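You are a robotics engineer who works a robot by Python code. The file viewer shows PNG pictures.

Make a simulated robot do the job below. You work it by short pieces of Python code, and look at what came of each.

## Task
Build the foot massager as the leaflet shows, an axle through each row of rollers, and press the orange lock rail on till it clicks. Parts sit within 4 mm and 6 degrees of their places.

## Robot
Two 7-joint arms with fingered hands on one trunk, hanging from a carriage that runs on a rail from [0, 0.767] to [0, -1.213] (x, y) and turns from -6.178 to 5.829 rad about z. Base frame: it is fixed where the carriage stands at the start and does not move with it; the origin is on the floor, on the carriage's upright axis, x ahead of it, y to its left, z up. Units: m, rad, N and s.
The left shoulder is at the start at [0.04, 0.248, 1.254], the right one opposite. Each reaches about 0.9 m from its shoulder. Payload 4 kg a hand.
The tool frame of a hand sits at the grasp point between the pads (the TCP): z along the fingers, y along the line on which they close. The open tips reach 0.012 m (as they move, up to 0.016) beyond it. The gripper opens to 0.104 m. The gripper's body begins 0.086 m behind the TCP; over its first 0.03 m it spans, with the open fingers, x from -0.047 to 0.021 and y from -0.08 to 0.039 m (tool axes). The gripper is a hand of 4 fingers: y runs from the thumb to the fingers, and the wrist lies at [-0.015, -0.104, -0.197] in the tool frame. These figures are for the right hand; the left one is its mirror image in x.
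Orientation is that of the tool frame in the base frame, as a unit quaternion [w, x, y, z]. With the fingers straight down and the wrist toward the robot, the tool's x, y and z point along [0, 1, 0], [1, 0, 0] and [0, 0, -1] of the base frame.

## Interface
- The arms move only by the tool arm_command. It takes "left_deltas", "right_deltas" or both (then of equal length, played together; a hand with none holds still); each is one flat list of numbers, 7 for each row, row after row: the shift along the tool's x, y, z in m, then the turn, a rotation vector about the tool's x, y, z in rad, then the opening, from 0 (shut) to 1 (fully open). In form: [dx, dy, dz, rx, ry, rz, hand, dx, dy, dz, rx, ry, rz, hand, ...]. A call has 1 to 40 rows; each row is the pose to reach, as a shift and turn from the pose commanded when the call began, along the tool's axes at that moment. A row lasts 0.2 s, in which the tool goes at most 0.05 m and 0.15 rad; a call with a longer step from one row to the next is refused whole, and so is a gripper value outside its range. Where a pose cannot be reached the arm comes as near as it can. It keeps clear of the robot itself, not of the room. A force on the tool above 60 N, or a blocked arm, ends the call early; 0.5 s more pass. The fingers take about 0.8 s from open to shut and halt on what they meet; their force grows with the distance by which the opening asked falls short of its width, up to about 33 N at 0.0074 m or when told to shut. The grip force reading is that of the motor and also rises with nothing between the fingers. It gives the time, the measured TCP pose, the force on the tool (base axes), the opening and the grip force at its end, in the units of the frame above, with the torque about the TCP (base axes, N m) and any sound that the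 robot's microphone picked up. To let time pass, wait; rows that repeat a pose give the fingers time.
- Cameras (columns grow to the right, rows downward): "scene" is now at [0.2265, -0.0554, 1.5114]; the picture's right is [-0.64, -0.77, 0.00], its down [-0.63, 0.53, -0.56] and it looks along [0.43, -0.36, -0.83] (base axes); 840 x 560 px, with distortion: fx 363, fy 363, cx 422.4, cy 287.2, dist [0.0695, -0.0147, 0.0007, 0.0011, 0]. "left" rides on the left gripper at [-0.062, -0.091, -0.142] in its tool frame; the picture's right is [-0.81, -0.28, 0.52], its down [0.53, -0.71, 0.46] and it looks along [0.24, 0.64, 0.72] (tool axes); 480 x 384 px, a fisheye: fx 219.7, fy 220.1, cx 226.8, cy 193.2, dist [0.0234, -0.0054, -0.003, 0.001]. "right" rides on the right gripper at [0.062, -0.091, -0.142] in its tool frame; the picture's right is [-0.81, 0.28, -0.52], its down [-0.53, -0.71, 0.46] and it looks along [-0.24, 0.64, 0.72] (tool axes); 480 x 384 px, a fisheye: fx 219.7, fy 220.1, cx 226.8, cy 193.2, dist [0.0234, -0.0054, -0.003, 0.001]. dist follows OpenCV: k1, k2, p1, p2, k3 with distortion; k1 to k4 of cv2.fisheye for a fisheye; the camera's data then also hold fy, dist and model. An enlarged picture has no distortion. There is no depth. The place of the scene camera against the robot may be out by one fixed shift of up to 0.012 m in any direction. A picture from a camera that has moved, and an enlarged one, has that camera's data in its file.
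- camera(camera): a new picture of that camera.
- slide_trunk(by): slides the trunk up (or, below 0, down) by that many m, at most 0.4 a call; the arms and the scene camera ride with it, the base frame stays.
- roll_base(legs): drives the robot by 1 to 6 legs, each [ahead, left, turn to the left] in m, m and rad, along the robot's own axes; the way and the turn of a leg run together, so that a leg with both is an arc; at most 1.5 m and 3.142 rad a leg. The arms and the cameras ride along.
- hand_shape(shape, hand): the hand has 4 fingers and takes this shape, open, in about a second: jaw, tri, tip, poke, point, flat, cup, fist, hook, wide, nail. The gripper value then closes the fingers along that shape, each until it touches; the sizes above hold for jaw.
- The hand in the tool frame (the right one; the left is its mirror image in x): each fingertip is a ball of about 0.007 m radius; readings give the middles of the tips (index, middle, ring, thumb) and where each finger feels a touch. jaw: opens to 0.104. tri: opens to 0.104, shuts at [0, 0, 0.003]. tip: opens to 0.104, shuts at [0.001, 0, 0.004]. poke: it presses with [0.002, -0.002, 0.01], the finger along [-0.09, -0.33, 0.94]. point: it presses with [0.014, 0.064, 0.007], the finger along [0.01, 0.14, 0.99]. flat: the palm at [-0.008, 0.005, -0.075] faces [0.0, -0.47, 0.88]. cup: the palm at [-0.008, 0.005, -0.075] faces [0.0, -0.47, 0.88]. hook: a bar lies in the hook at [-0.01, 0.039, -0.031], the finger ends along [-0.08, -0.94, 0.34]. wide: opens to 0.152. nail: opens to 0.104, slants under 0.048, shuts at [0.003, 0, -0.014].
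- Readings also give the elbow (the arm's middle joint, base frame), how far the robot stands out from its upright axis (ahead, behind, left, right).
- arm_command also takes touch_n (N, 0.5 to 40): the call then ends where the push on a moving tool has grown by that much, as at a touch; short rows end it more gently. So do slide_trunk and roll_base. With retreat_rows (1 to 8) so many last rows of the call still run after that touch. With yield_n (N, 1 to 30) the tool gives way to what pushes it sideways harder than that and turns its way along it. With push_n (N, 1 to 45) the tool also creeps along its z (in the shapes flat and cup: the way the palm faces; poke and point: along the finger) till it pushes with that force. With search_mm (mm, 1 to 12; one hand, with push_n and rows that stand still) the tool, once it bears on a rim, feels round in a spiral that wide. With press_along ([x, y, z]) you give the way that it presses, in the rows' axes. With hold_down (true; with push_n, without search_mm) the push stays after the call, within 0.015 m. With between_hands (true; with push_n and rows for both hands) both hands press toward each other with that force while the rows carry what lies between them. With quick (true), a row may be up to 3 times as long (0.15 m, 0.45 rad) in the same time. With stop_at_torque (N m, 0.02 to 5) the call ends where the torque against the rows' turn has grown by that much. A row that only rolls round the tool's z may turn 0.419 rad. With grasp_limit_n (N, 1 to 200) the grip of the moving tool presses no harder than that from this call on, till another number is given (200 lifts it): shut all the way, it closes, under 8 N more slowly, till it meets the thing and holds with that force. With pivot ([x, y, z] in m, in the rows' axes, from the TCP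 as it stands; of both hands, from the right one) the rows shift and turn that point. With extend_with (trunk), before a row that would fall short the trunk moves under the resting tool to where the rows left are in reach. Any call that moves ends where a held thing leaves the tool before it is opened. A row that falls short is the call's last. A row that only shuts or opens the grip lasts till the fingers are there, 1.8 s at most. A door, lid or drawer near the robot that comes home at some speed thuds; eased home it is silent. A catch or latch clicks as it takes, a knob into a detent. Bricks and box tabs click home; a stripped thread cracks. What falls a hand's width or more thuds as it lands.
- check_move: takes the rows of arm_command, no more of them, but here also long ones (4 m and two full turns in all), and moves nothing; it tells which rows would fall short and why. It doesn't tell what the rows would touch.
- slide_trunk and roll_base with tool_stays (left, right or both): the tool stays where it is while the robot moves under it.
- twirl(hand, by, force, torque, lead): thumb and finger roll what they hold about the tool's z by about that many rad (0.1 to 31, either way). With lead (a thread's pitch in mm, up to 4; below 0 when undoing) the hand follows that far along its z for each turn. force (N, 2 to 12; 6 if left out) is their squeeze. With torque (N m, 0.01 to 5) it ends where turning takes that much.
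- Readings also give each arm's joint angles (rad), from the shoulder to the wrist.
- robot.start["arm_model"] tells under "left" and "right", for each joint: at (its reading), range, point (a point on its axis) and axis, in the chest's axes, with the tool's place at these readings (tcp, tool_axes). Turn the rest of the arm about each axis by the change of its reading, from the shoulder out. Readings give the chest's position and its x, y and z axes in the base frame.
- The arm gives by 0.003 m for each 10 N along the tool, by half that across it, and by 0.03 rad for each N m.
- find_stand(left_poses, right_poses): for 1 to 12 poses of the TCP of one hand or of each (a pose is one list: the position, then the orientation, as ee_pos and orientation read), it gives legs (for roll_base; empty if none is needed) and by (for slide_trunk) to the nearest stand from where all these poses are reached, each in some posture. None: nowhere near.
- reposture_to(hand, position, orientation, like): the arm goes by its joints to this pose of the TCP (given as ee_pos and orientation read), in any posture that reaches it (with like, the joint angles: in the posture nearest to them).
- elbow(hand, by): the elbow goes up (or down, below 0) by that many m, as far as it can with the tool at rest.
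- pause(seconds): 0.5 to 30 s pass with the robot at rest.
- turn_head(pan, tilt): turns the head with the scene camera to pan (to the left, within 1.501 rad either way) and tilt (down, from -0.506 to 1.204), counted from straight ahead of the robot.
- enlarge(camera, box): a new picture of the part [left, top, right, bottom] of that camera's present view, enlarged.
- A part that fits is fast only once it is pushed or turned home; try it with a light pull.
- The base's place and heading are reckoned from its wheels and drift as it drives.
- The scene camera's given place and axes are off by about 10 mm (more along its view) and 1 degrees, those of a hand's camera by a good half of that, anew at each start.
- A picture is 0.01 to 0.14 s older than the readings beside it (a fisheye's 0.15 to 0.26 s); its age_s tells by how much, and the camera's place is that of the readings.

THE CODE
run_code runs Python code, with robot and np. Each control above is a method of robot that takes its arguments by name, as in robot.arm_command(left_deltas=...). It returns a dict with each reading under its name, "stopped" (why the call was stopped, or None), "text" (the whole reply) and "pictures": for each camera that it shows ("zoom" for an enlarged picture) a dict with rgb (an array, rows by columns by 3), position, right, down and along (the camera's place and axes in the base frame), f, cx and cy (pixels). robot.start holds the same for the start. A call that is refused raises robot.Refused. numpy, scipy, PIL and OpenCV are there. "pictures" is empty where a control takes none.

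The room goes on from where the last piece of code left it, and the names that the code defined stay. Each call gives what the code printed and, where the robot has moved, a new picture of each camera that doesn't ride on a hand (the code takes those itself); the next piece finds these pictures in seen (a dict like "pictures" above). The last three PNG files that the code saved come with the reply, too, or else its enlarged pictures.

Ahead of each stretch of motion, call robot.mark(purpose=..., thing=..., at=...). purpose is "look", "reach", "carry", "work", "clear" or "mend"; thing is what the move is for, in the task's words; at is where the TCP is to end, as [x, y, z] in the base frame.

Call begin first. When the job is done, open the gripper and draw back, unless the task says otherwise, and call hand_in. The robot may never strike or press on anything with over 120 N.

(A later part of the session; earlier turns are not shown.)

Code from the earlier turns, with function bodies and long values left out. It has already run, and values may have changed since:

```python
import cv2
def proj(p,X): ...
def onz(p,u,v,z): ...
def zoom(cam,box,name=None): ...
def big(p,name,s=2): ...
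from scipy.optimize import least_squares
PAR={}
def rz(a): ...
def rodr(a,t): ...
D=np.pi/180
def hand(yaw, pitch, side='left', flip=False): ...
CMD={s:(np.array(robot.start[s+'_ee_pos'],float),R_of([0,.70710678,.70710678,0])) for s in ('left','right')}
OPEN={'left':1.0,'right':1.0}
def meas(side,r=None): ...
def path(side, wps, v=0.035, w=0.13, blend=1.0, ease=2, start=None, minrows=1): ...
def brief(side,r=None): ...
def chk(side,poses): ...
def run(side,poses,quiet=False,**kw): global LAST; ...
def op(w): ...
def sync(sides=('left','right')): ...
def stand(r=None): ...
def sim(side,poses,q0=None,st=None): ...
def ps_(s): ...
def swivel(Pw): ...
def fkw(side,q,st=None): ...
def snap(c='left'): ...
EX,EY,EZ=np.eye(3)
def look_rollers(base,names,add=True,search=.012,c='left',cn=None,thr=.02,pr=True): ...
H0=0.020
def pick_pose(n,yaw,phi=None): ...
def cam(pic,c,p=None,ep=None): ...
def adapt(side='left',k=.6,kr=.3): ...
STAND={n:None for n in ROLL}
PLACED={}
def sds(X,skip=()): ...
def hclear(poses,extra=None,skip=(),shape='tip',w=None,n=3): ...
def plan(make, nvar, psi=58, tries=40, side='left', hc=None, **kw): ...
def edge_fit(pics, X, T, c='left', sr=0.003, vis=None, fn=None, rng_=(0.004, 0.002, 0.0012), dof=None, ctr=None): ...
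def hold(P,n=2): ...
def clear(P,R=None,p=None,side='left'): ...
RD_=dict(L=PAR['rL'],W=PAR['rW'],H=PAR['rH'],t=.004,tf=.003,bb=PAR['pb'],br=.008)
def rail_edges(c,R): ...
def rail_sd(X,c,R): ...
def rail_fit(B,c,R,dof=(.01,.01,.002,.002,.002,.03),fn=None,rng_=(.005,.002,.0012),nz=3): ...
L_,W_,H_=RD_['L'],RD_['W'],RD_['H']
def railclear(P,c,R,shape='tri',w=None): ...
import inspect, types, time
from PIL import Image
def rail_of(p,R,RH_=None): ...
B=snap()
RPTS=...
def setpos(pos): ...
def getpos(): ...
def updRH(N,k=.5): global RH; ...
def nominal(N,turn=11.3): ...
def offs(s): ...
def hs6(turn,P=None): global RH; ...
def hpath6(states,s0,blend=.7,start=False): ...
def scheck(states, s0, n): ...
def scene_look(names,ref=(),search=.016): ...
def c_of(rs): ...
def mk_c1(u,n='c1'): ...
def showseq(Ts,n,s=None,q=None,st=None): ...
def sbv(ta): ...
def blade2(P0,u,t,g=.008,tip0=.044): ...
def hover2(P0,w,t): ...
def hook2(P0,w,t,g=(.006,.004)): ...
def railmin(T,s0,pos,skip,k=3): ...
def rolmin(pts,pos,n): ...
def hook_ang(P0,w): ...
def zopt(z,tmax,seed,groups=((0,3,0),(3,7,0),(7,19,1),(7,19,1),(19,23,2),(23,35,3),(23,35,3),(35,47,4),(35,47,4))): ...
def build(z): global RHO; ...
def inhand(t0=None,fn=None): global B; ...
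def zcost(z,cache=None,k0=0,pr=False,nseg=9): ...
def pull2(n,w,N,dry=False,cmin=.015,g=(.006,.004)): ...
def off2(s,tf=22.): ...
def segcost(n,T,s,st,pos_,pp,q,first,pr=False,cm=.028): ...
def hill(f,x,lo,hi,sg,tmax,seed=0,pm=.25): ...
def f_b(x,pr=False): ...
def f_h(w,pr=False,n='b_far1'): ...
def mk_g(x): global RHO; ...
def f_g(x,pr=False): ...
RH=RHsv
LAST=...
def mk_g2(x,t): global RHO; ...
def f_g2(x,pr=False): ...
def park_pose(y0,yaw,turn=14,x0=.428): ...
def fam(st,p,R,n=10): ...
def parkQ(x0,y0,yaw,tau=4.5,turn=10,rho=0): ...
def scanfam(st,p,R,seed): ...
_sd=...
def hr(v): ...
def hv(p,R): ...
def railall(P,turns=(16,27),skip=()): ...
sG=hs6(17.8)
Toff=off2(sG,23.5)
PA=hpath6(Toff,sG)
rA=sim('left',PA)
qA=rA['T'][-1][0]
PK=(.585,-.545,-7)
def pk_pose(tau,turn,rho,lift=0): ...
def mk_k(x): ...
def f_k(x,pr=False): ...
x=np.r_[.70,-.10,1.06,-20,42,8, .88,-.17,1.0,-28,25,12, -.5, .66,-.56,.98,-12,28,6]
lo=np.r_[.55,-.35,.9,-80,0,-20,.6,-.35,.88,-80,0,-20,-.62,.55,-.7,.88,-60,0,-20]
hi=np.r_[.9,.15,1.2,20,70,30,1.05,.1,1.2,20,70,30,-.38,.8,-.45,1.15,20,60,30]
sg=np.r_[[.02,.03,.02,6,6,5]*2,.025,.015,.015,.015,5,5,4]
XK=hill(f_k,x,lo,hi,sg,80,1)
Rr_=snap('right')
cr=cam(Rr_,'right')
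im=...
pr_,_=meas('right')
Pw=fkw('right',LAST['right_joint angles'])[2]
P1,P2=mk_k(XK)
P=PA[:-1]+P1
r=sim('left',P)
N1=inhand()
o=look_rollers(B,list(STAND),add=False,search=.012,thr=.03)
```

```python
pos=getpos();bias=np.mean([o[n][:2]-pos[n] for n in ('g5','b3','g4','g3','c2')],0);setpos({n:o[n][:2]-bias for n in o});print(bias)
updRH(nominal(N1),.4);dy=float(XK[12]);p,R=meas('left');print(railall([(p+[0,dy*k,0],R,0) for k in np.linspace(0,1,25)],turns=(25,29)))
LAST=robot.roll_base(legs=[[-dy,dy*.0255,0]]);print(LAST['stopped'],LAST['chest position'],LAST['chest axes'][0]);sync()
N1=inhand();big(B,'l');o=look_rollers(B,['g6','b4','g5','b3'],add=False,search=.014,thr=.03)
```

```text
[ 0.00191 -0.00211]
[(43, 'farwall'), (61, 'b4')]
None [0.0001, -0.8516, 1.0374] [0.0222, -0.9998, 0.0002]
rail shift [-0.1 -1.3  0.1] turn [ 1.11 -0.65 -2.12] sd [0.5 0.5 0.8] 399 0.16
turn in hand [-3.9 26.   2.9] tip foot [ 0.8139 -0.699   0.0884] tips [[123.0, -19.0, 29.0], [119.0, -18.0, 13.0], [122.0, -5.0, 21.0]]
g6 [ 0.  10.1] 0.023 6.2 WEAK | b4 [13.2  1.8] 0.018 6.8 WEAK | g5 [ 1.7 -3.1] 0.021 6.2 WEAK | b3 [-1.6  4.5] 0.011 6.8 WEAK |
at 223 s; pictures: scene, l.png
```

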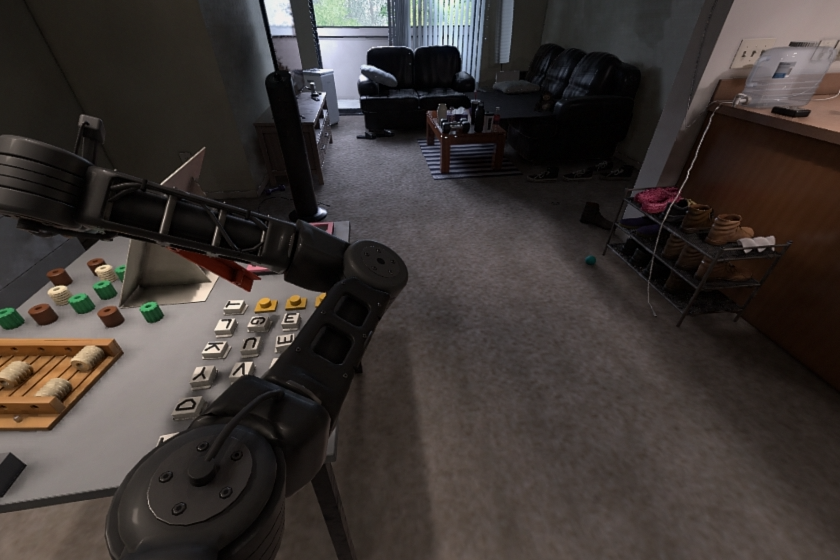

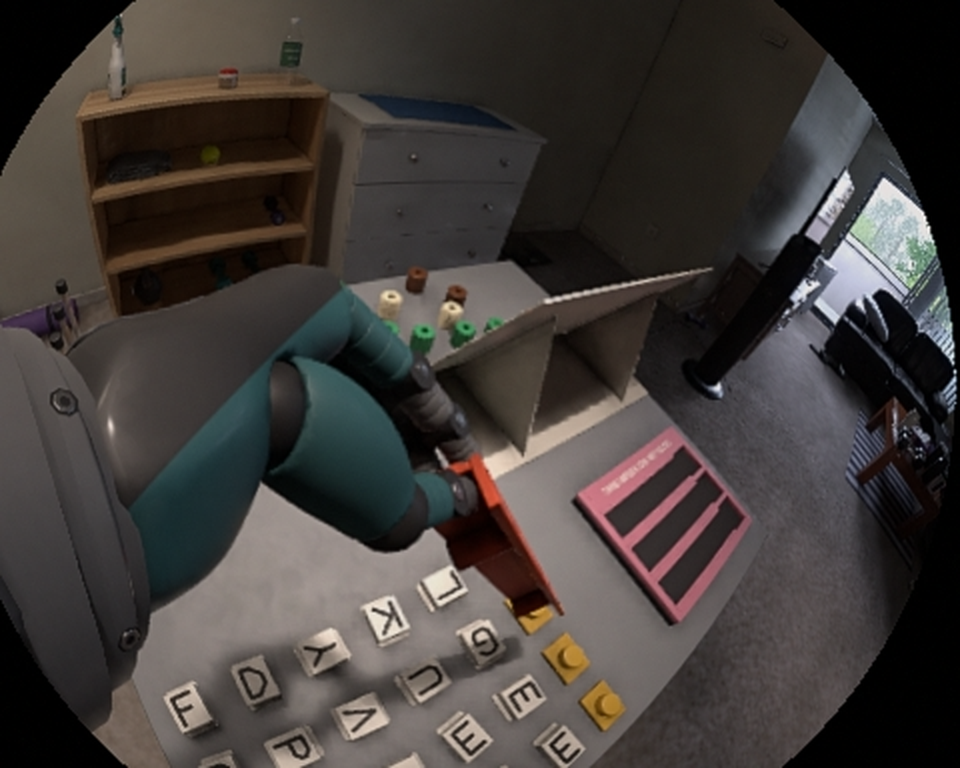

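```python
cb=cam(B,'left')
for nm,uv in (('F corner',(165,692)),('F corner2',(193,681)),('D',(232,667)),('D2',(262,657)),('Y',(297,643)),('Y2',(332,630)),('K',(361,610)),('K2',(391,598)),('L',(418,582)),('L2',(452,566))):print(nm,onz(cb,uv[0]/2,uv[1]/2,PAR['zt']+.012)[:2].round(3),end='; ')
print();print('stand corner',onz(cb,497/2,478/2,PAR['zt'])[:2].round(3),'table edge',onz(cb,131/2,680/2,PAR['zt'])[:2].round(3));print(scene_look(['g6','b4','g5','b3','g4','g3']))
```

```text
F corner [ 0.484 -0.638]; F corner2 [ 0.515 -0.637]; D [ 0.557 -0.639]; D2 [ 0.589 -0.641]; Y [ 0.626 -0.642]; Y2 [ 0.663 -0.645]; K [ 0.699 -0.64 ]; K2 [ 0.733 -0.643]; L [ 0.767 -0.641]; L2 [ 0.81  -0.644]; 
stand corner [ 0.938 -0.573] table edge [ 0.45  -0.614]
g6 [4.2 7.2] 0.058 6.5 ok | b4 [4.8 9. ] 0.057 6.5 ok | g5 [4.9 8.5] 0.054 6.5 ok | b3 [5.1 8.7] 0.051 6.5 ok | g4 [4.8 8.5] 0.055 6.5 ok | g3 [4.9 8.7] 0.053 6.5 ok | 
{'g6': array([ 0.85924515, -0.47111684]), 'b4': array([ 0.85596336, -0.38813122]), 'g5': array([ 0.91752695, -0.29595197]), 'b3': array([ 0.88633355, -0.23587888]), 'g4': array([ 0.96944, -0.31909]), 'g3': array([ 0.88113868, -0.17181148])}
at 223 s; pictures: 937_zoom.png, 938_zoom.png, 939_zoom.png
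```

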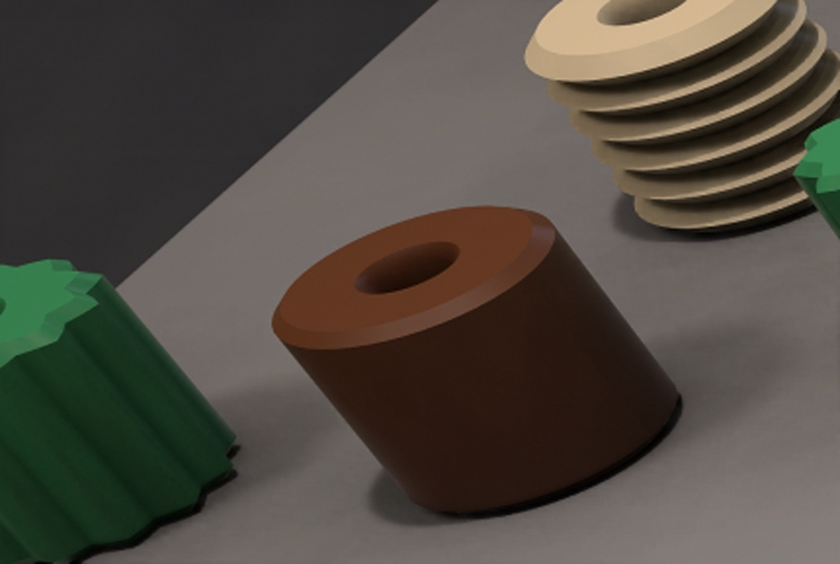

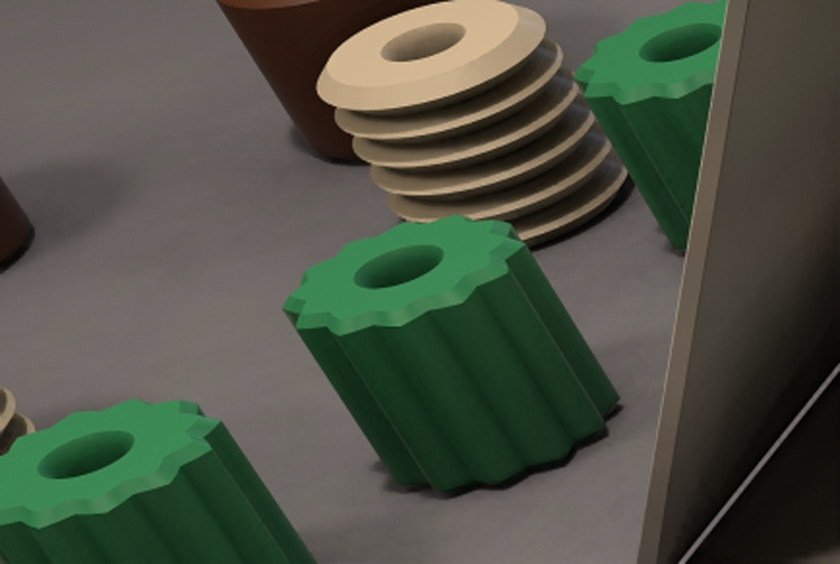

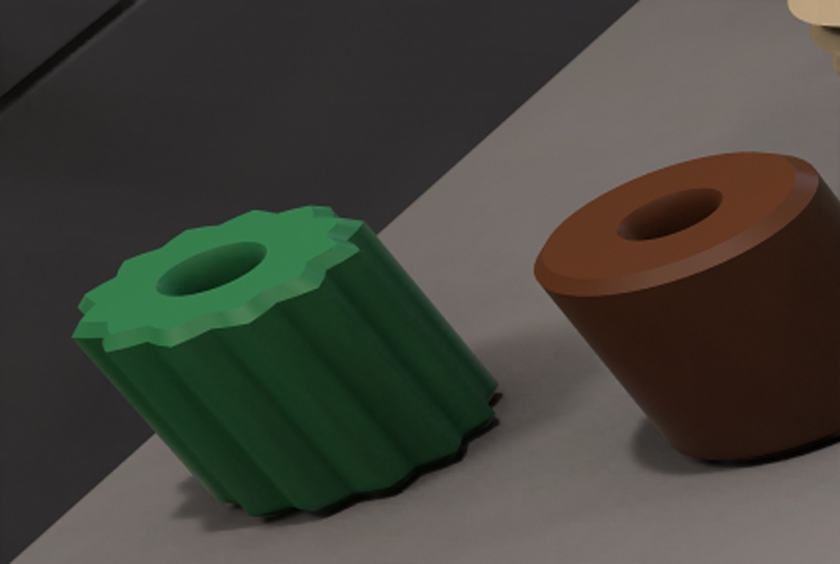

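```python
W=XK[13:19];P=path('left',[(*hr(W),0.),(*pk_pose(25,25.5,4,.04),0.),(*pk_pose(24,24,4,0),0.,.45)],v=.028,w=.11);r=sim('left',P);print(len(P),ps_(r),railall(P[:-5],turns=(23,28)),hclear(P,shape='tri',w=.01,n=2));tx=chk('left',P).split('\n')[0];print(tx)
P2=path('left',[(*pk_pose(24+(5-24)*k,24+(6-24)*k,3),0.) for k in (.25,.5,.75,1)],start=P[-1],v=.012,w=.1);print(ps_(sim('left',P2,r['T'][-1][0])),hclear(P2,shape='tri',w=.01,n=2))
if 'every' in tx and r['e']<.002:
    ok=run('left',hold(P,1));N1=inhand()
    if ok: ok=run('left',hold(P2,1),grasp_limit_n=6);N1=inhand(fn='rf');big(B,'l')
```

```text
13 {'e': np.float64(0.0002), 'm': 0.21, 'c': 0.163, 'q': array([ 1.84,  1.4 ,  1.78,  2.26,  0.14, -1.52, -0.51]), 'el': array([ 0.57, -0.91,  1.04]), 'dq': 0.17} [(27, 'lstand'), (38, 'table')] [(77, 'nearwall', 12, 9), (80, 'letters', 12, 11)]
every row is in reach
{'e': np.float64(0.0002), 'm': 0.26, 'c': 0.165, 'q': array([ 1.95,  1.6 ,  1.91,  2.14,  0.23, -1.65, -0.7 ]), 'el': array([ 0.57, -0.85,  1.01]), 'dq': 0.03} [(7, 'table', 8, 11), (24, 'letters', 8, 11)]
t225.9 stop=None pos=[ 0.6249 -0.5341  0.8753] err=[-1.5 -0.4  2.4] rerr=[-0.2 -0.  -0.1] F=[-0.2, 0.5, 0.0] w=0.0001 g=33.2 q=[1.862, 1.4, 1.763, 2.255, 0.136, -1.527, -0.504] el=[0.5785, -0.9049, 1.0417] chest=[-0.0001, -0.8517, 1.0374]
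    ['left_touch: [[-0.008, -0.0014, 0.0031], [0.0086, -0.0017, 0.0028], -, [-0.0003, -0.0071, 0.002]]', "left joints allow a turn about the tool's z of: [0.873, -1.745]"]
rail shift [ 0.1  0.1 -0.1] turn [ 1.29 -0.29 -1.14] sd [0.7 0.3 0.4] 412 0.09
turn in hand [ 2.3 23.8  2.3] tip foot [ 0.8508 -0.568   0.0021] tips [[124.0, -16.0, 28.0], [120.0, -16.0, 12.0], [122.0, -3.0, 20.0]]
t228.0 stop=None pos=[ 0.597  -0.5295  0.7937] err=[-2.2  1.2  0.6] rerr=[ 0.2  0.1 -0.1] F=[-0.4, 0.0, -0.2] w=0.0001 g=6.1 q=[1.97, 1.609, 1.88, 2.136, 0.227, -1.662, -0.703] el=[0.5724, -0.8431, 1.0137] chest=[-0.0001, -0.8516, 1.0374]
    ['left_touch: [[-0.0077, -0.0026, 0.0043], [0.0095, -0.0017, 0.0044], -, [0.0012, -0.0079, 0.0037]]', "left joints allow a turn about the tool's z of: [0.698, -2.094]"]
rail shift [ 0.8 -0.5 -0. ] turn [-0.53  0.03 -0.32] sd [0.8 0.3 0.3] 352 0.06
turn in hand [1.7 6.5 4.7] tip foot [ 0.8507 -0.5671 -0.0027] tips [[121.0, -17.0, 27.0], [122.0, -18.0, 11.0], [122.0, -1.0, 19.0]]
at 228 s; pictures: scene, rf.png, l.png
```

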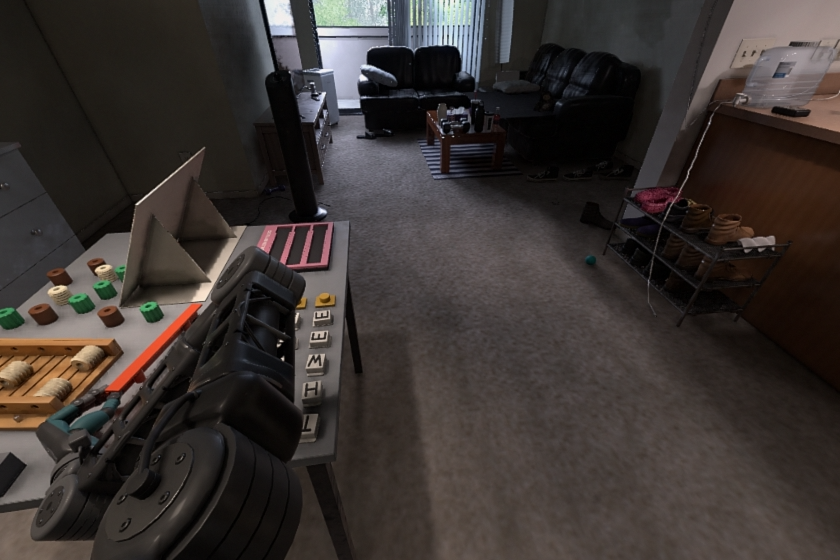

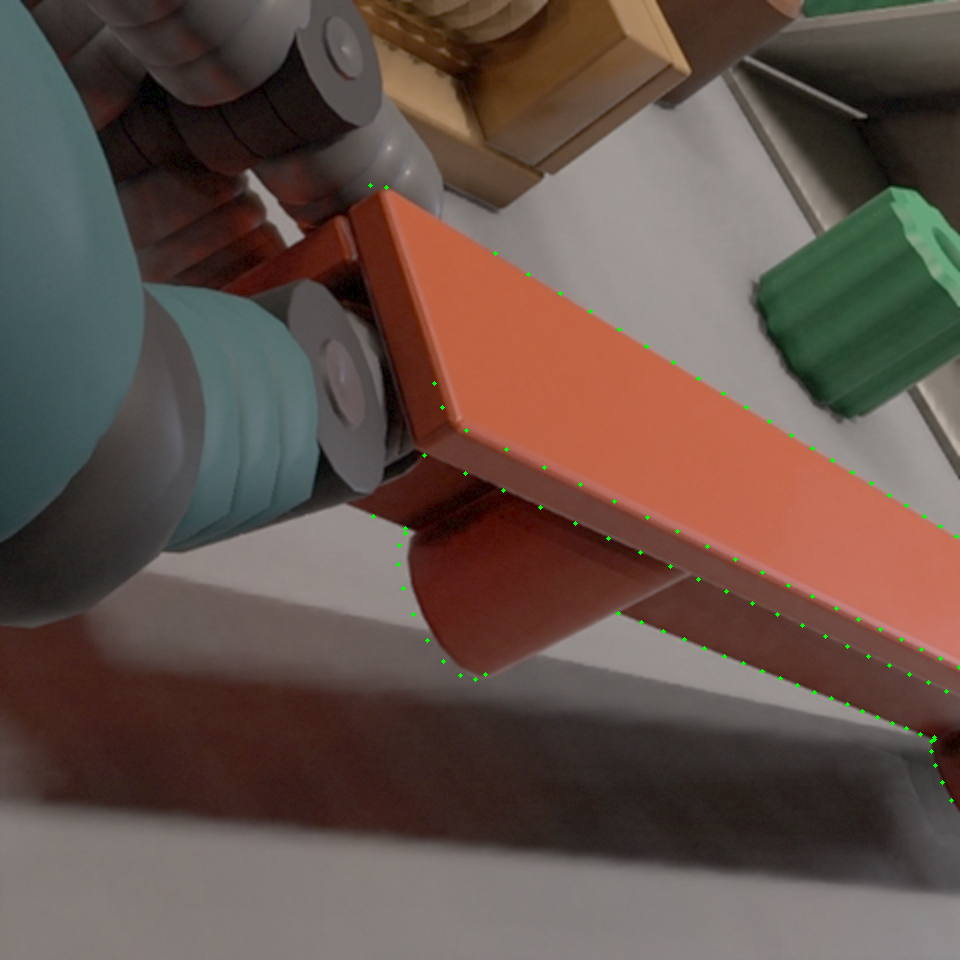

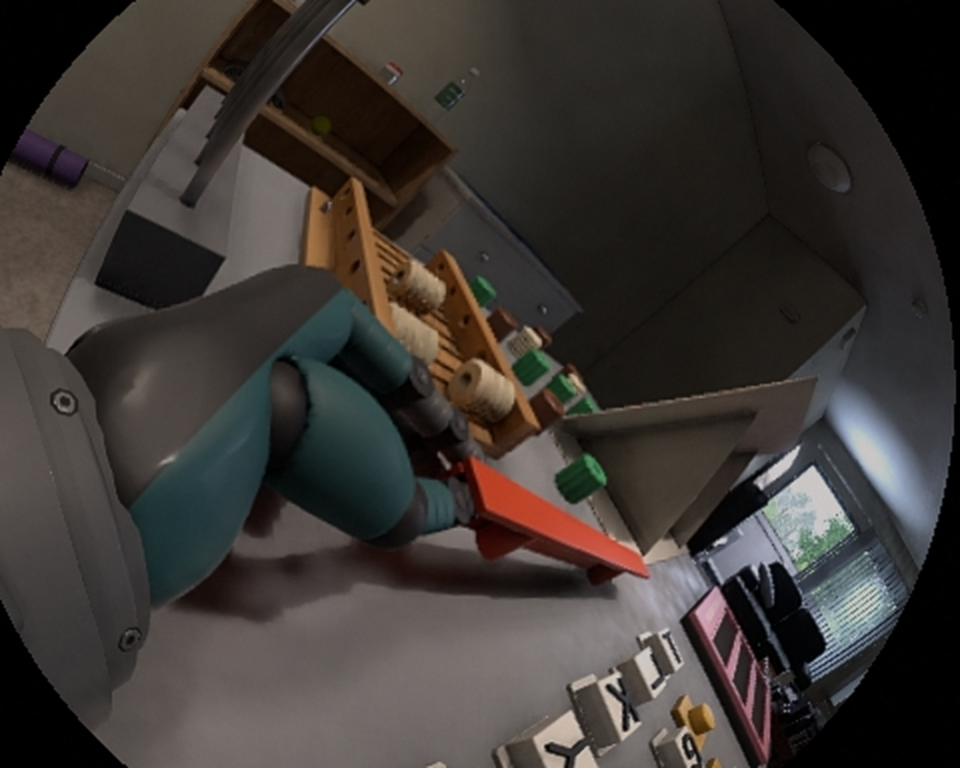

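```python
p,R=meas('left');c,Rr=rail_of(p,R,N1);print('tilt',np.degrees(np.arcsin(Rr[2,0])),'roll',np.degrees(np.arctan2(Rr[2,1],Rr[2,2])),'yaw',np.degrees(np.arctan2(Rr[1,0],Rr[0,0]))-180)
v0=hv(*CMD['left']);print(v0.round(3));back=np.array([Rr[0,0],Rr[1,0],0]);back/=np.linalg.norm(back);pc=CMD['left'][0];zt=PAR['zt']
def hp(d,h,pit,roll=v0[5]): return np.array([*(pc+d*back)[:2],zt+h]),hr([0,0,0,v0[3],pit,roll])[1]
wp=[(*hp(.001,.041,12),op(.006),.12),(*hp(.006,.032,17),op(.009),.2),(*hp(.010,.0245,22),op(.010),.2),(*hp(.020,.024,23),op(.012),.2)]
P=path('left',wp,w=.2);r=sim('left',P);print(len(P),ps_(r),hclear(P,shape='tri',n=3))
for a in P:print(hclear([a],shape='tri',n=1)[0][0],end=' ')
robot.mark(purpose='clear',thing='orange lock rail',at=P[-1][0].tolist());ok=run('left',hold(P,1),touch_n=8)
B=snap();big(B,'l');Zz=zoom('left',[205,215,335,315]);Image.fromarray((255*(Zz['rgb']/255.)**.7).astype(np.uint8)).resize((840,840),Image.LANCZOS).save('z.png')
```

```text
tilt 5.775229078870429 roll -1.0080762008007 yaw -7.788808837632729
[ 0.599 -0.531  0.793 -4.747  9.647  0.212]
9 {'e': np.float64(0.0002), 'm': 0.31, 'c': 0.17, 'q': array([ 1.94,  1.57,  1.85,  2.2 ,  0.06, -1.56, -0.78]), 'el': array([ 0.57, -0.85,  1.02]), 'dq': 0.03} [(6, 'table', 7, 9), (25, 'letters', 0, 11), (42, 'holder', 8, 24)]
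9 10 10 9 8 7 6 6 6 t230.5 stop=None pos=[ 0.5765 -0.5274  0.7745] err=[-2.9  0.6 -0.3] rerr=[-0.2 -0.2 -0.2] F=[-0.6, -0.1, -0.7] w=0.0132 g=0.1 q=[1.941, 1.583, 1.841, 2.199, 0.058, -1.566, -0.78] el=[0.5734, -0.8516, 1.0187] chest=[-0.0001, -0.8517, 1.0374]
    ["left joints allow a turn about the tool's z of: [0.698, -2.269]"]
at 231 s; pictures: scene, l.png, z.png
```

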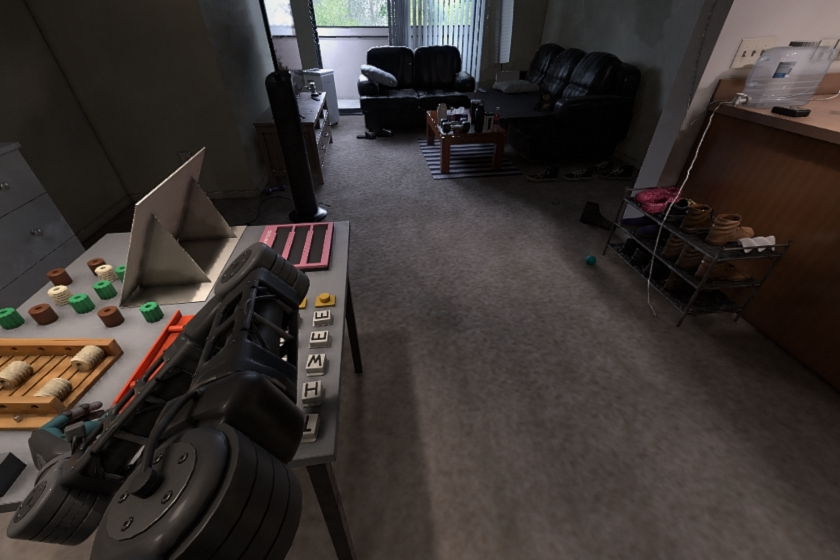

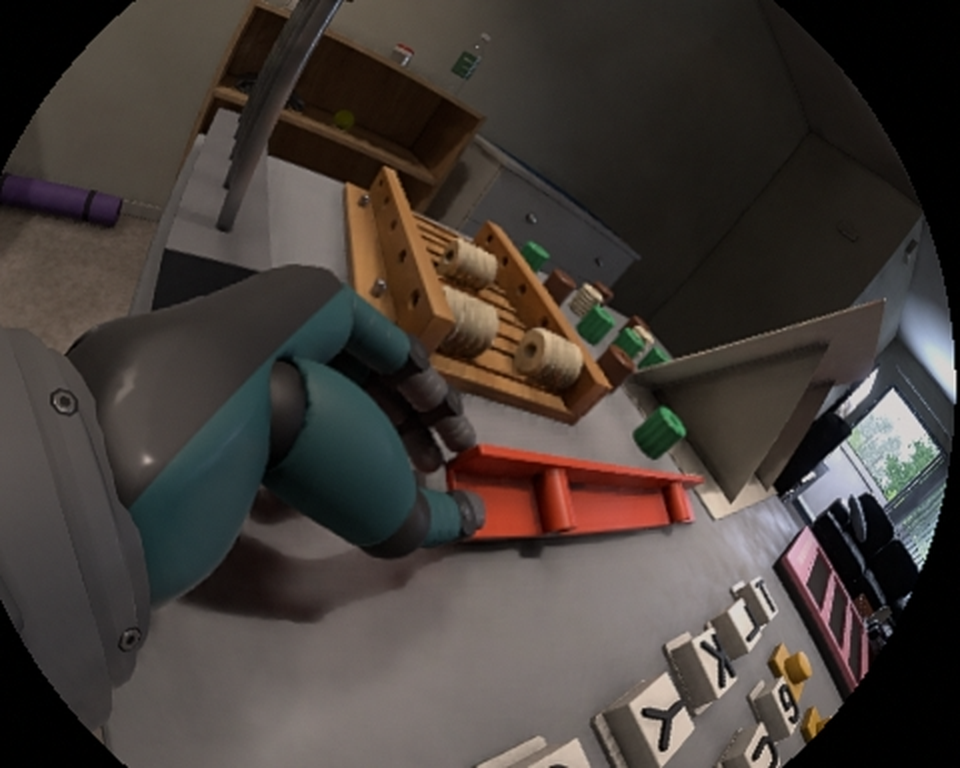

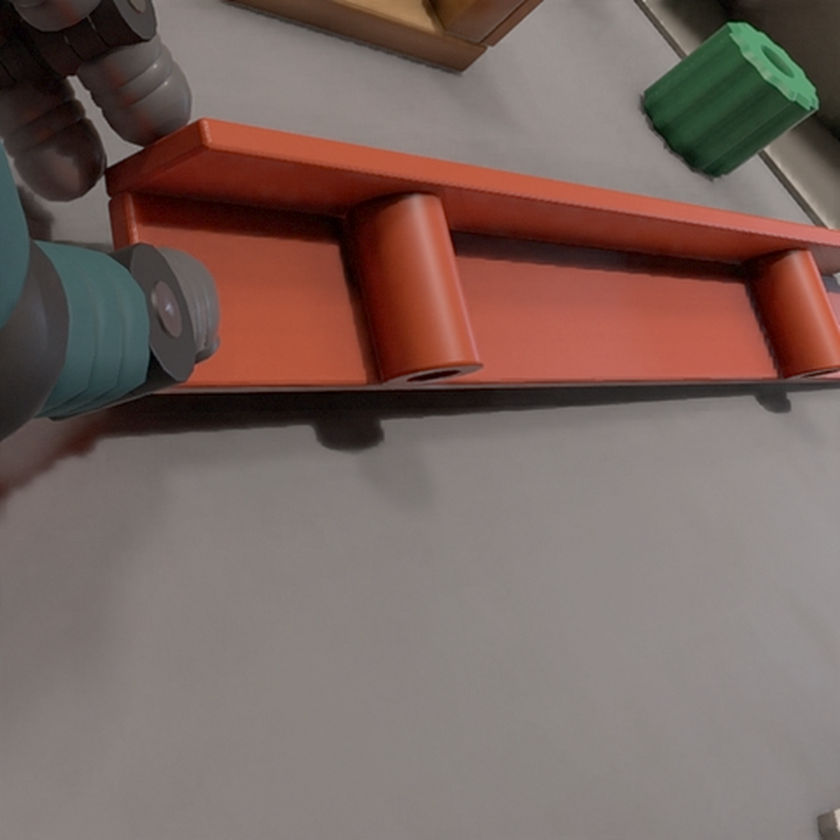

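```python
cq=cam(Zz,'left');k=480/840
ob=[((L_,W_,H_),(205,120)),((L_,W_,H_-.0042),(206,150)),((L_,-W_,H_),(107,170)),((RD_['bb'],0,0),(434,375)),((-RD_['bb'],0,0),(811,372))]
def pz(u): R_=rz((180+u[3])*D)@rodr(EY,-u[4]*D)@rodr(EX,u[5]*D);return np.array(u[:3]),R_
def rs(u): c,R_=pz(u);return (proj(cq,np.array([c+R_@o[0] for o in ob]))-np.array([o[1] for o in ob])*k).ravel()
r=least_squares(rs,[.72,-.55,.76,-8,1,50],x_scale=[.001,.001,.001,1,1,1]);print(r.x.round(4),np.abs(r.fun).max())
c_,R_=rail_fit(B,*pz(r.x),rng_=(.003,.0015,.0012),fn='rf',dof=(.004,.004,.004,.05,.05,.05))
print('tilt',np.degrees(np.arcsin(R_[2,0])),'roll',np.degrees(np.arctan2(R_[2,1],R_[2,2])),'yaw',np.degrees(np.arctan2(R_[1,0],R_[0,0]))-180)
for nm,pt in (('near foot',(L_,-W_,0)),('far foot',(-L_,-W_,0)),('near top out',(L_,-W_,H_)),('far top out',(-L_,-W_,H_))):print(nm,(c_+R_@pt-[0,0,PAR['zt']]).round(4))
p,R=meas('left');ft=p+np.array(LAST['left_fingertips'])@R.T;print((ft-[0,0,PAR['zt']]).round(4),((ft-c_)@R_*1000).round(1),(rail_sd(ft,c_,R_)*1000).round(1))
Zs=zoom('scene',[60,290,220,440]);Image.fromarray((255*(Zs['rgb']/255.)**.7).astype(np.uint8)).save('zs.png')
```

```text
[ 0.7159 -0.5599  0.7654 -3.0077  2.0103 73.5183] 2.3658024807217686
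rail shift [-5.3 -1.1  1.9] turn [0.49 0.68 0.56] sd [1.6 0.3 0.4] 388 0.17
tilt 2.716796879238292 roll 73.05958317781997 yaw -2.424465420419267
near foot [ 0.5767 -0.5519  0.0115]
far foot [ 0.8437 -0.5632 -0.0012]
near top out [ 0.5785 -0.52    0.0212]
far top out [ 0.8455 -0.5313  0.0086]
[[ 0.5851 -0.5153  0.0303]
 [ 0.5772 -0.5146  0.0136]
 [ 0.5154 -0.5295  0.0224]
 [ 0.5784 -0.5425  0.0229]] [[127.8  -4.3  40.9]
 [135.  -20.8  36.3]
 [196.4 -10.1  21.2]
 [133.   -3.7  12.4]] [ 7.4  9.4 62.6  3.9]
at 231 s; pictures: rf.png, zs.png
```

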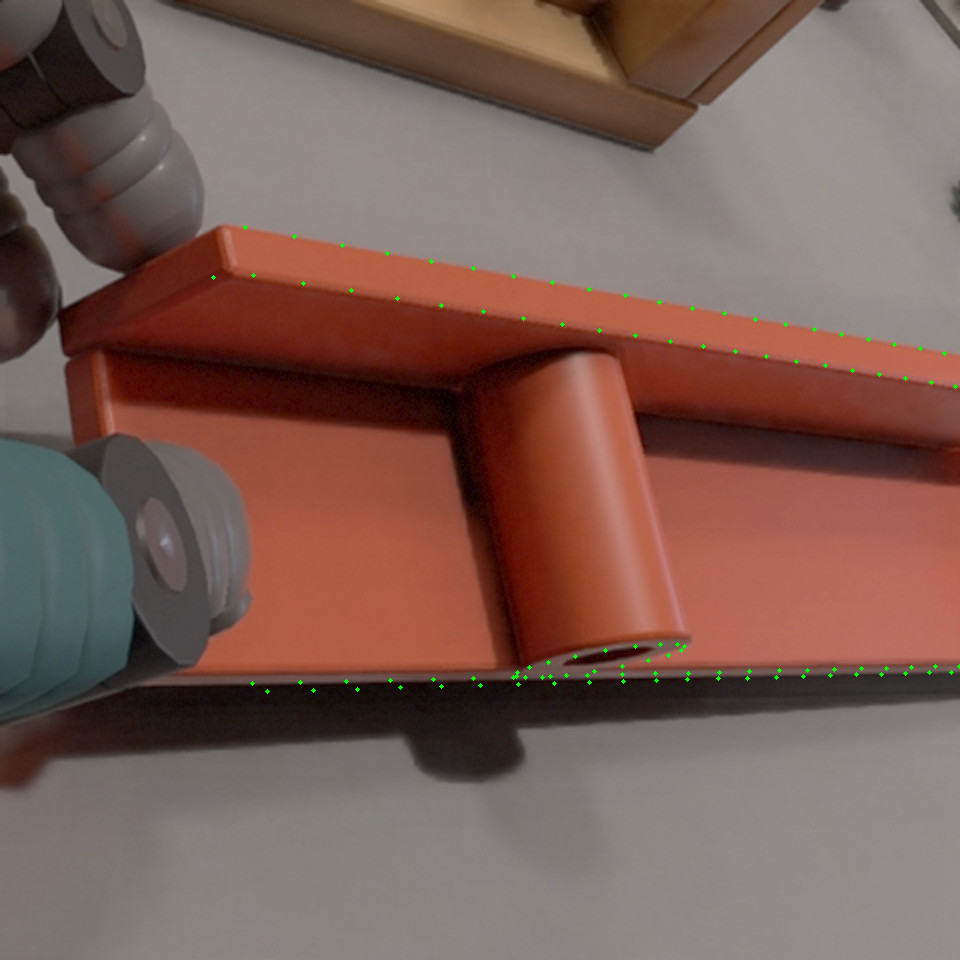

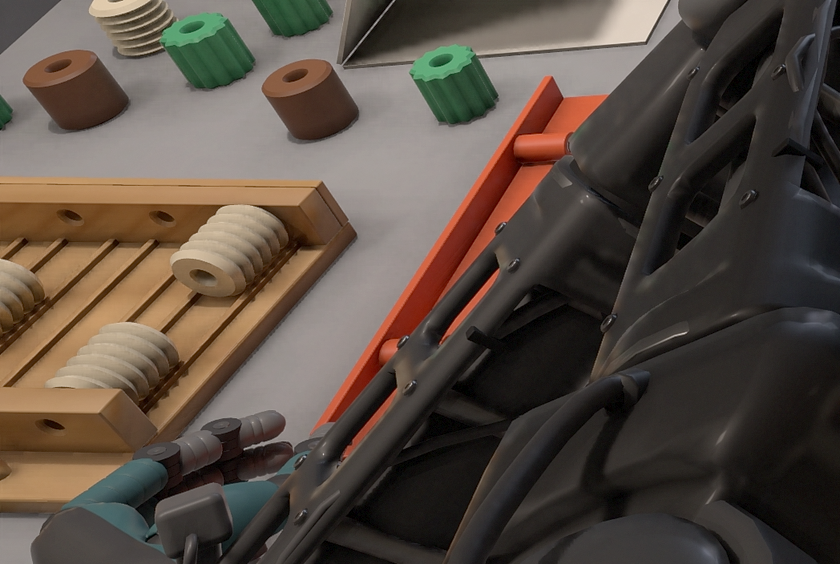

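```python
def lying(nf,ff):
    d=np.array([nf[0]-ff[0],nf[1]-ff[1]]);R_=rz(np.arctan2(d[1],d[0]))@rodr(EX,90*D);return np.array([(nf[0]+ff[0])/2,(nf[1]+ff[1])/2,PAR['zt']])-R_@[0,-W_,0],R_
RAILP=lying((.579,-.552),(.846,-.563))
_sd=inspect.getsource(sds) if False else _sd
_sd2=_sd.replace("    if RAIL_ON_TABLE:o['rail']=sd_box(X,RL(p,0,0,p['rH']/2),p['ryaw'],np.array([p['rL'],p['rW'],p['rH']/2]))","    if RAILP is not None:o['rail']=rail_sd(X,*RAILP)");exec(_sd2)
sv=dict(STAND);pv=dict(PLACED)
for n in('c1','c2'):STAND.pop(n)
PLACED.update({(r,3):.04 for r in(1,2,4,5)})
for phi in (33,45):
    out=[]
    for y in range(-40,41,10):
        pk,R=pick_pose('g6',y,phi);pk=pk+.002*R[:,1];ps=[(pk-d*R[:,2]+[0,0,d*.25],R,op(.052)) for d in (0,.015,.03,.05)];c=hclear(ps,skip=('g6','table'),w=.056,n=1)[0];out.append((y,c[0],c[1]))
    print(phi,out)
STAND.clear();STAND.update(sv);PLACED.clear();PLACED.update(pv)
```

```text
33 [(-40, -6, 'farwall'), (-30, -6, 'farwall'), (-20, -4, 'farwall'), (-10, -2, 'farwall'), (0, -2, 'farwall'), (10, -2, 'farwall'), (20, 3, 'rail'), (30, 6, 'rail'), (40, 4, 'rail')]
45 [(-40, 5, 'b4'), (-30, 10, 'b4'), (-20, 10, 'b4'), (-10, 7, 'rail'), (0, 5, 'rail'), (10, 4, 'rail'), (20, 6, 'rail'), (30, 11, 'rail'), (40, 15, 'lstand')]
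at 231 s; pictures: none, as the robot has not moved
```

```python
v0=hv(*CMD['left']);pc=CMD['left'][0];Rc=CMD['left'][1]
head=[(pc+.012*back,Rc,op(.02),.2),(pc+.028*back+[0,0,.008],Rc,op(.034),.4),(pc+.028*back+[0,0,.06],Rc,op(.05),.8)]
def mk_t(u): return head+[(np.array([.66+.04*u[0],-.62+.04*u[1],.93+.03*u[2]]),hand(-25+15*u[3],32+10*u[4]),op(.056)),(np.array([.80+.02*u[5],-.76+.03*u[6],.97]),hand(-55+10*u[7],38),op(.056))]
P=plan(mk_t,8,psi=55,tries=60);r=sim('left',P);print(hclear(P[3:],shape='tri',skip=('rail','table')),railclear(P[4:],*RAILP));tx=chk('left',P).split('\n')[0];print(tx)
q=r['T'][-1][0];st=stand();print([round(clear(fkw('left',q,(st[0]+d,st[1],st[2]))[2]),3) for d in np.linspace(0,.575,8)],hclear([(P[-1][0]+[0,d,0],P[-1][1],1.) for d in np.linspace(0,.575,20)],shape='tri'))
if 'every' in tx and r['e']<.002:
    robot.mark(purpose='clear',thing='orange lock rail',at=P[-1][0].tolist());ok=run('left',hold(P,1));B=snap();big(B,'l')
```

```text
plan 3.18 [ 0.13  0.21 -0.1   0.03 -0.08  0.22 -0.34 -0.09] 18 rows psi 92 {'e': np.float64(0.0002), 'm': 0.16, 'c': 0.174, 'q': array([ 1.6 ,  0.99,  1.44,  1.97, -0.56, -1.66, -0.38]), 'el': array([ 0.54, -1.03,  1.05]), 'dq': 0.08}
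[(37, 'holder', 0, 16), (60, 'base', 0, 15), (62, 'ax5', 0, 24)] (36, 0, 14)
every row is in reach
[np.float64(0.269), np.float64(0.238), np.float64(0.193), np.float64(0.166), np.float64(0.147), np.float64(0.129), np.float64(0.093), np.float64(0.067)] [(39, 'leaflet', 6, 17), (114, 'lstand', 5, 14), (157, 'ax1', 16, 12)]
t234.6 stop=None pos=[ 0.8005 -0.7704  0.9696] err=[-3.9 -0.3 -0.4] rerr=[-0.2  0.3  0.1] F=[0.8, 0.1, 0.1] w=0.0549 g=0.1 q=[1.58, 0.988, 1.449, 1.977, -0.562, -1.677, -0.377] el=[0.5388, -1.032, 1.0418] chest=[-0.0, -0.852, 1.036]
    ["left joints allow a turn about the tool's z of: [0.873, -2.443]"]
at 235 s; pictures: scene, l.png
```

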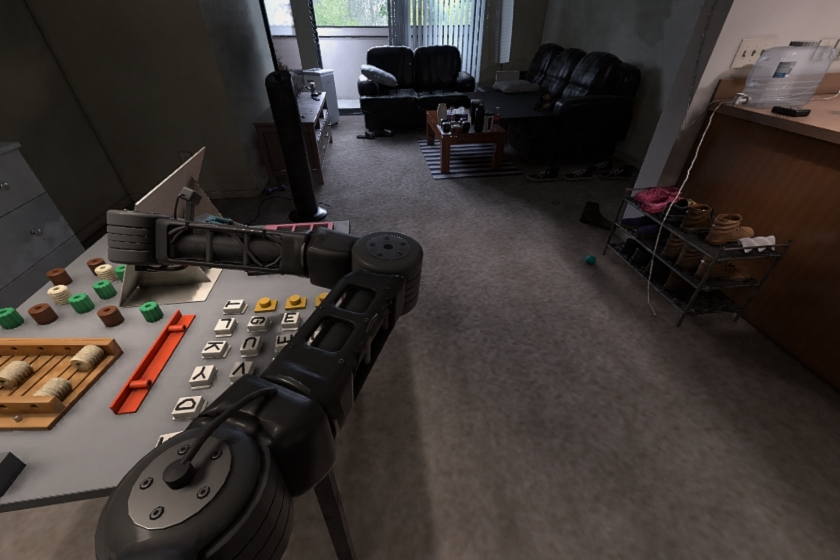

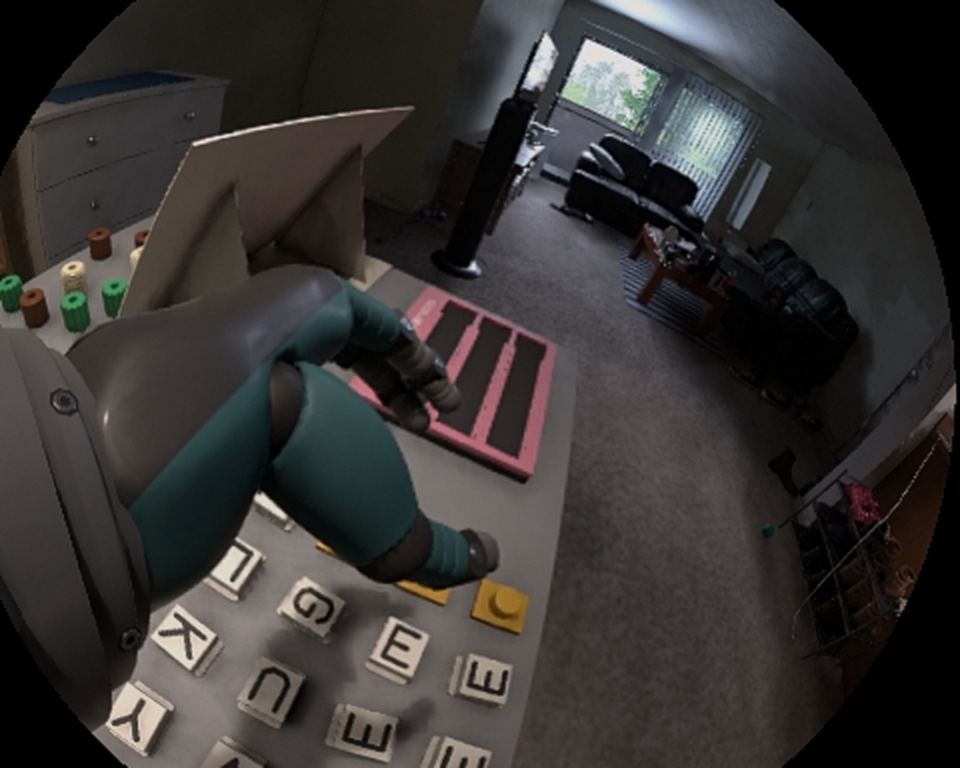

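```python
Zs=zoom('scene',[95,295,215,425]);cs_=cam(Zs,'scene0');c0_,R0_=RAILP;X,Tt=rail_edges(c0_+[.005,.008,0],R0_);o_=cs_['position'];d=o_-X;d/=np.linalg.norm(d,axis=1)[:,None];vis=rail_sd(X[:,None]+d[:,None]*np.arange(.0015,.12,.001)[None,:,None],c0_+[.005,.008,0],R0_).min(1)>-.0002
x_,sd,n_,med,ctr=edge_fit([Zs],X,Tt,c='scene0',vis=vis,dof=(.01,.01,.0005,.001,.001,.04),ctr=c0_+[.005,.008,0],rng_=(.008,.004,.002,.0012),fn='rf');print(x_.round(4),n_,med);RAILP=(c0_+x_[:3]*[1,1,0],rz(x_[5])@R0_)
robot.mark(purpose='reach',thing='cream roller',at=[PAR['c2_x'],PAR['c2_y'],PAR['zt']+H0])
LAST=robot.roll_base(legs=[[-.572,.572*.0222,0]]);print(LAST['stopped'],LAST['chest position'],LAST['chest axes'][0])
LAST=robot.hand_shape(shape='tip',hand='left');OPEN['left']=1.;sync();brief('left')
B=snap();big(B,'l');o=look_rollers(B,list(STAND),add=False,search=.012,thr=.03)
```

```text
[ 0.0016 -0.0085  0.0001 -0.     -0.0004  0.0105] 264 0.0001373629326044651
None [-0.0003, -0.2645, 1.0361] [0.0252, -0.9997, -0.0003]
t239.2 stop=None pos=[ 0.8013 -0.1794  0.9695] err=[0. 0. 0.] rerr=[0. 0. 0.] F=[0.0, -0.1, 1.1] w=0.0986 g=0.1 q=[1.581, 0.988, 1.45, 1.979, -0.56, -1.677, -0.379] el=[0.5409, -0.4433, 1.0416] chest=[-0.0001, -0.2646, 1.0361]
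b_far1 [ 1.6 -0.4] 0.059 6.5 ok | b_far2 [ 2. -1.] 0.06 6.5 ok | c1 [ 2.  -0.4] 0.055 6.5 ok | g1 [1.6 0.1] 0.056 6.5 ok | g2 [ 1.9 -0.1] 0.058 6.5 ok | g3 [-9.8  4.3] 0.006 6.2 WEAK | c2 [ 2.5 -0.7] 0.058 6.5 ok | g4 [ 2.5 -0.1] 0.059 6.5 ok | g5 [ 2.9 -0.2] 0.059 6.5 ok | b3 [ 2.3 -0.5] 0.03 7.1 WEAK | b4 [3.2 0.5] 0.06 6.5 ok | g6 [ 2.9 -0.8] 0.058 6.5 ok |
at 239 s; pictures: scene, rf.png, l.png
```

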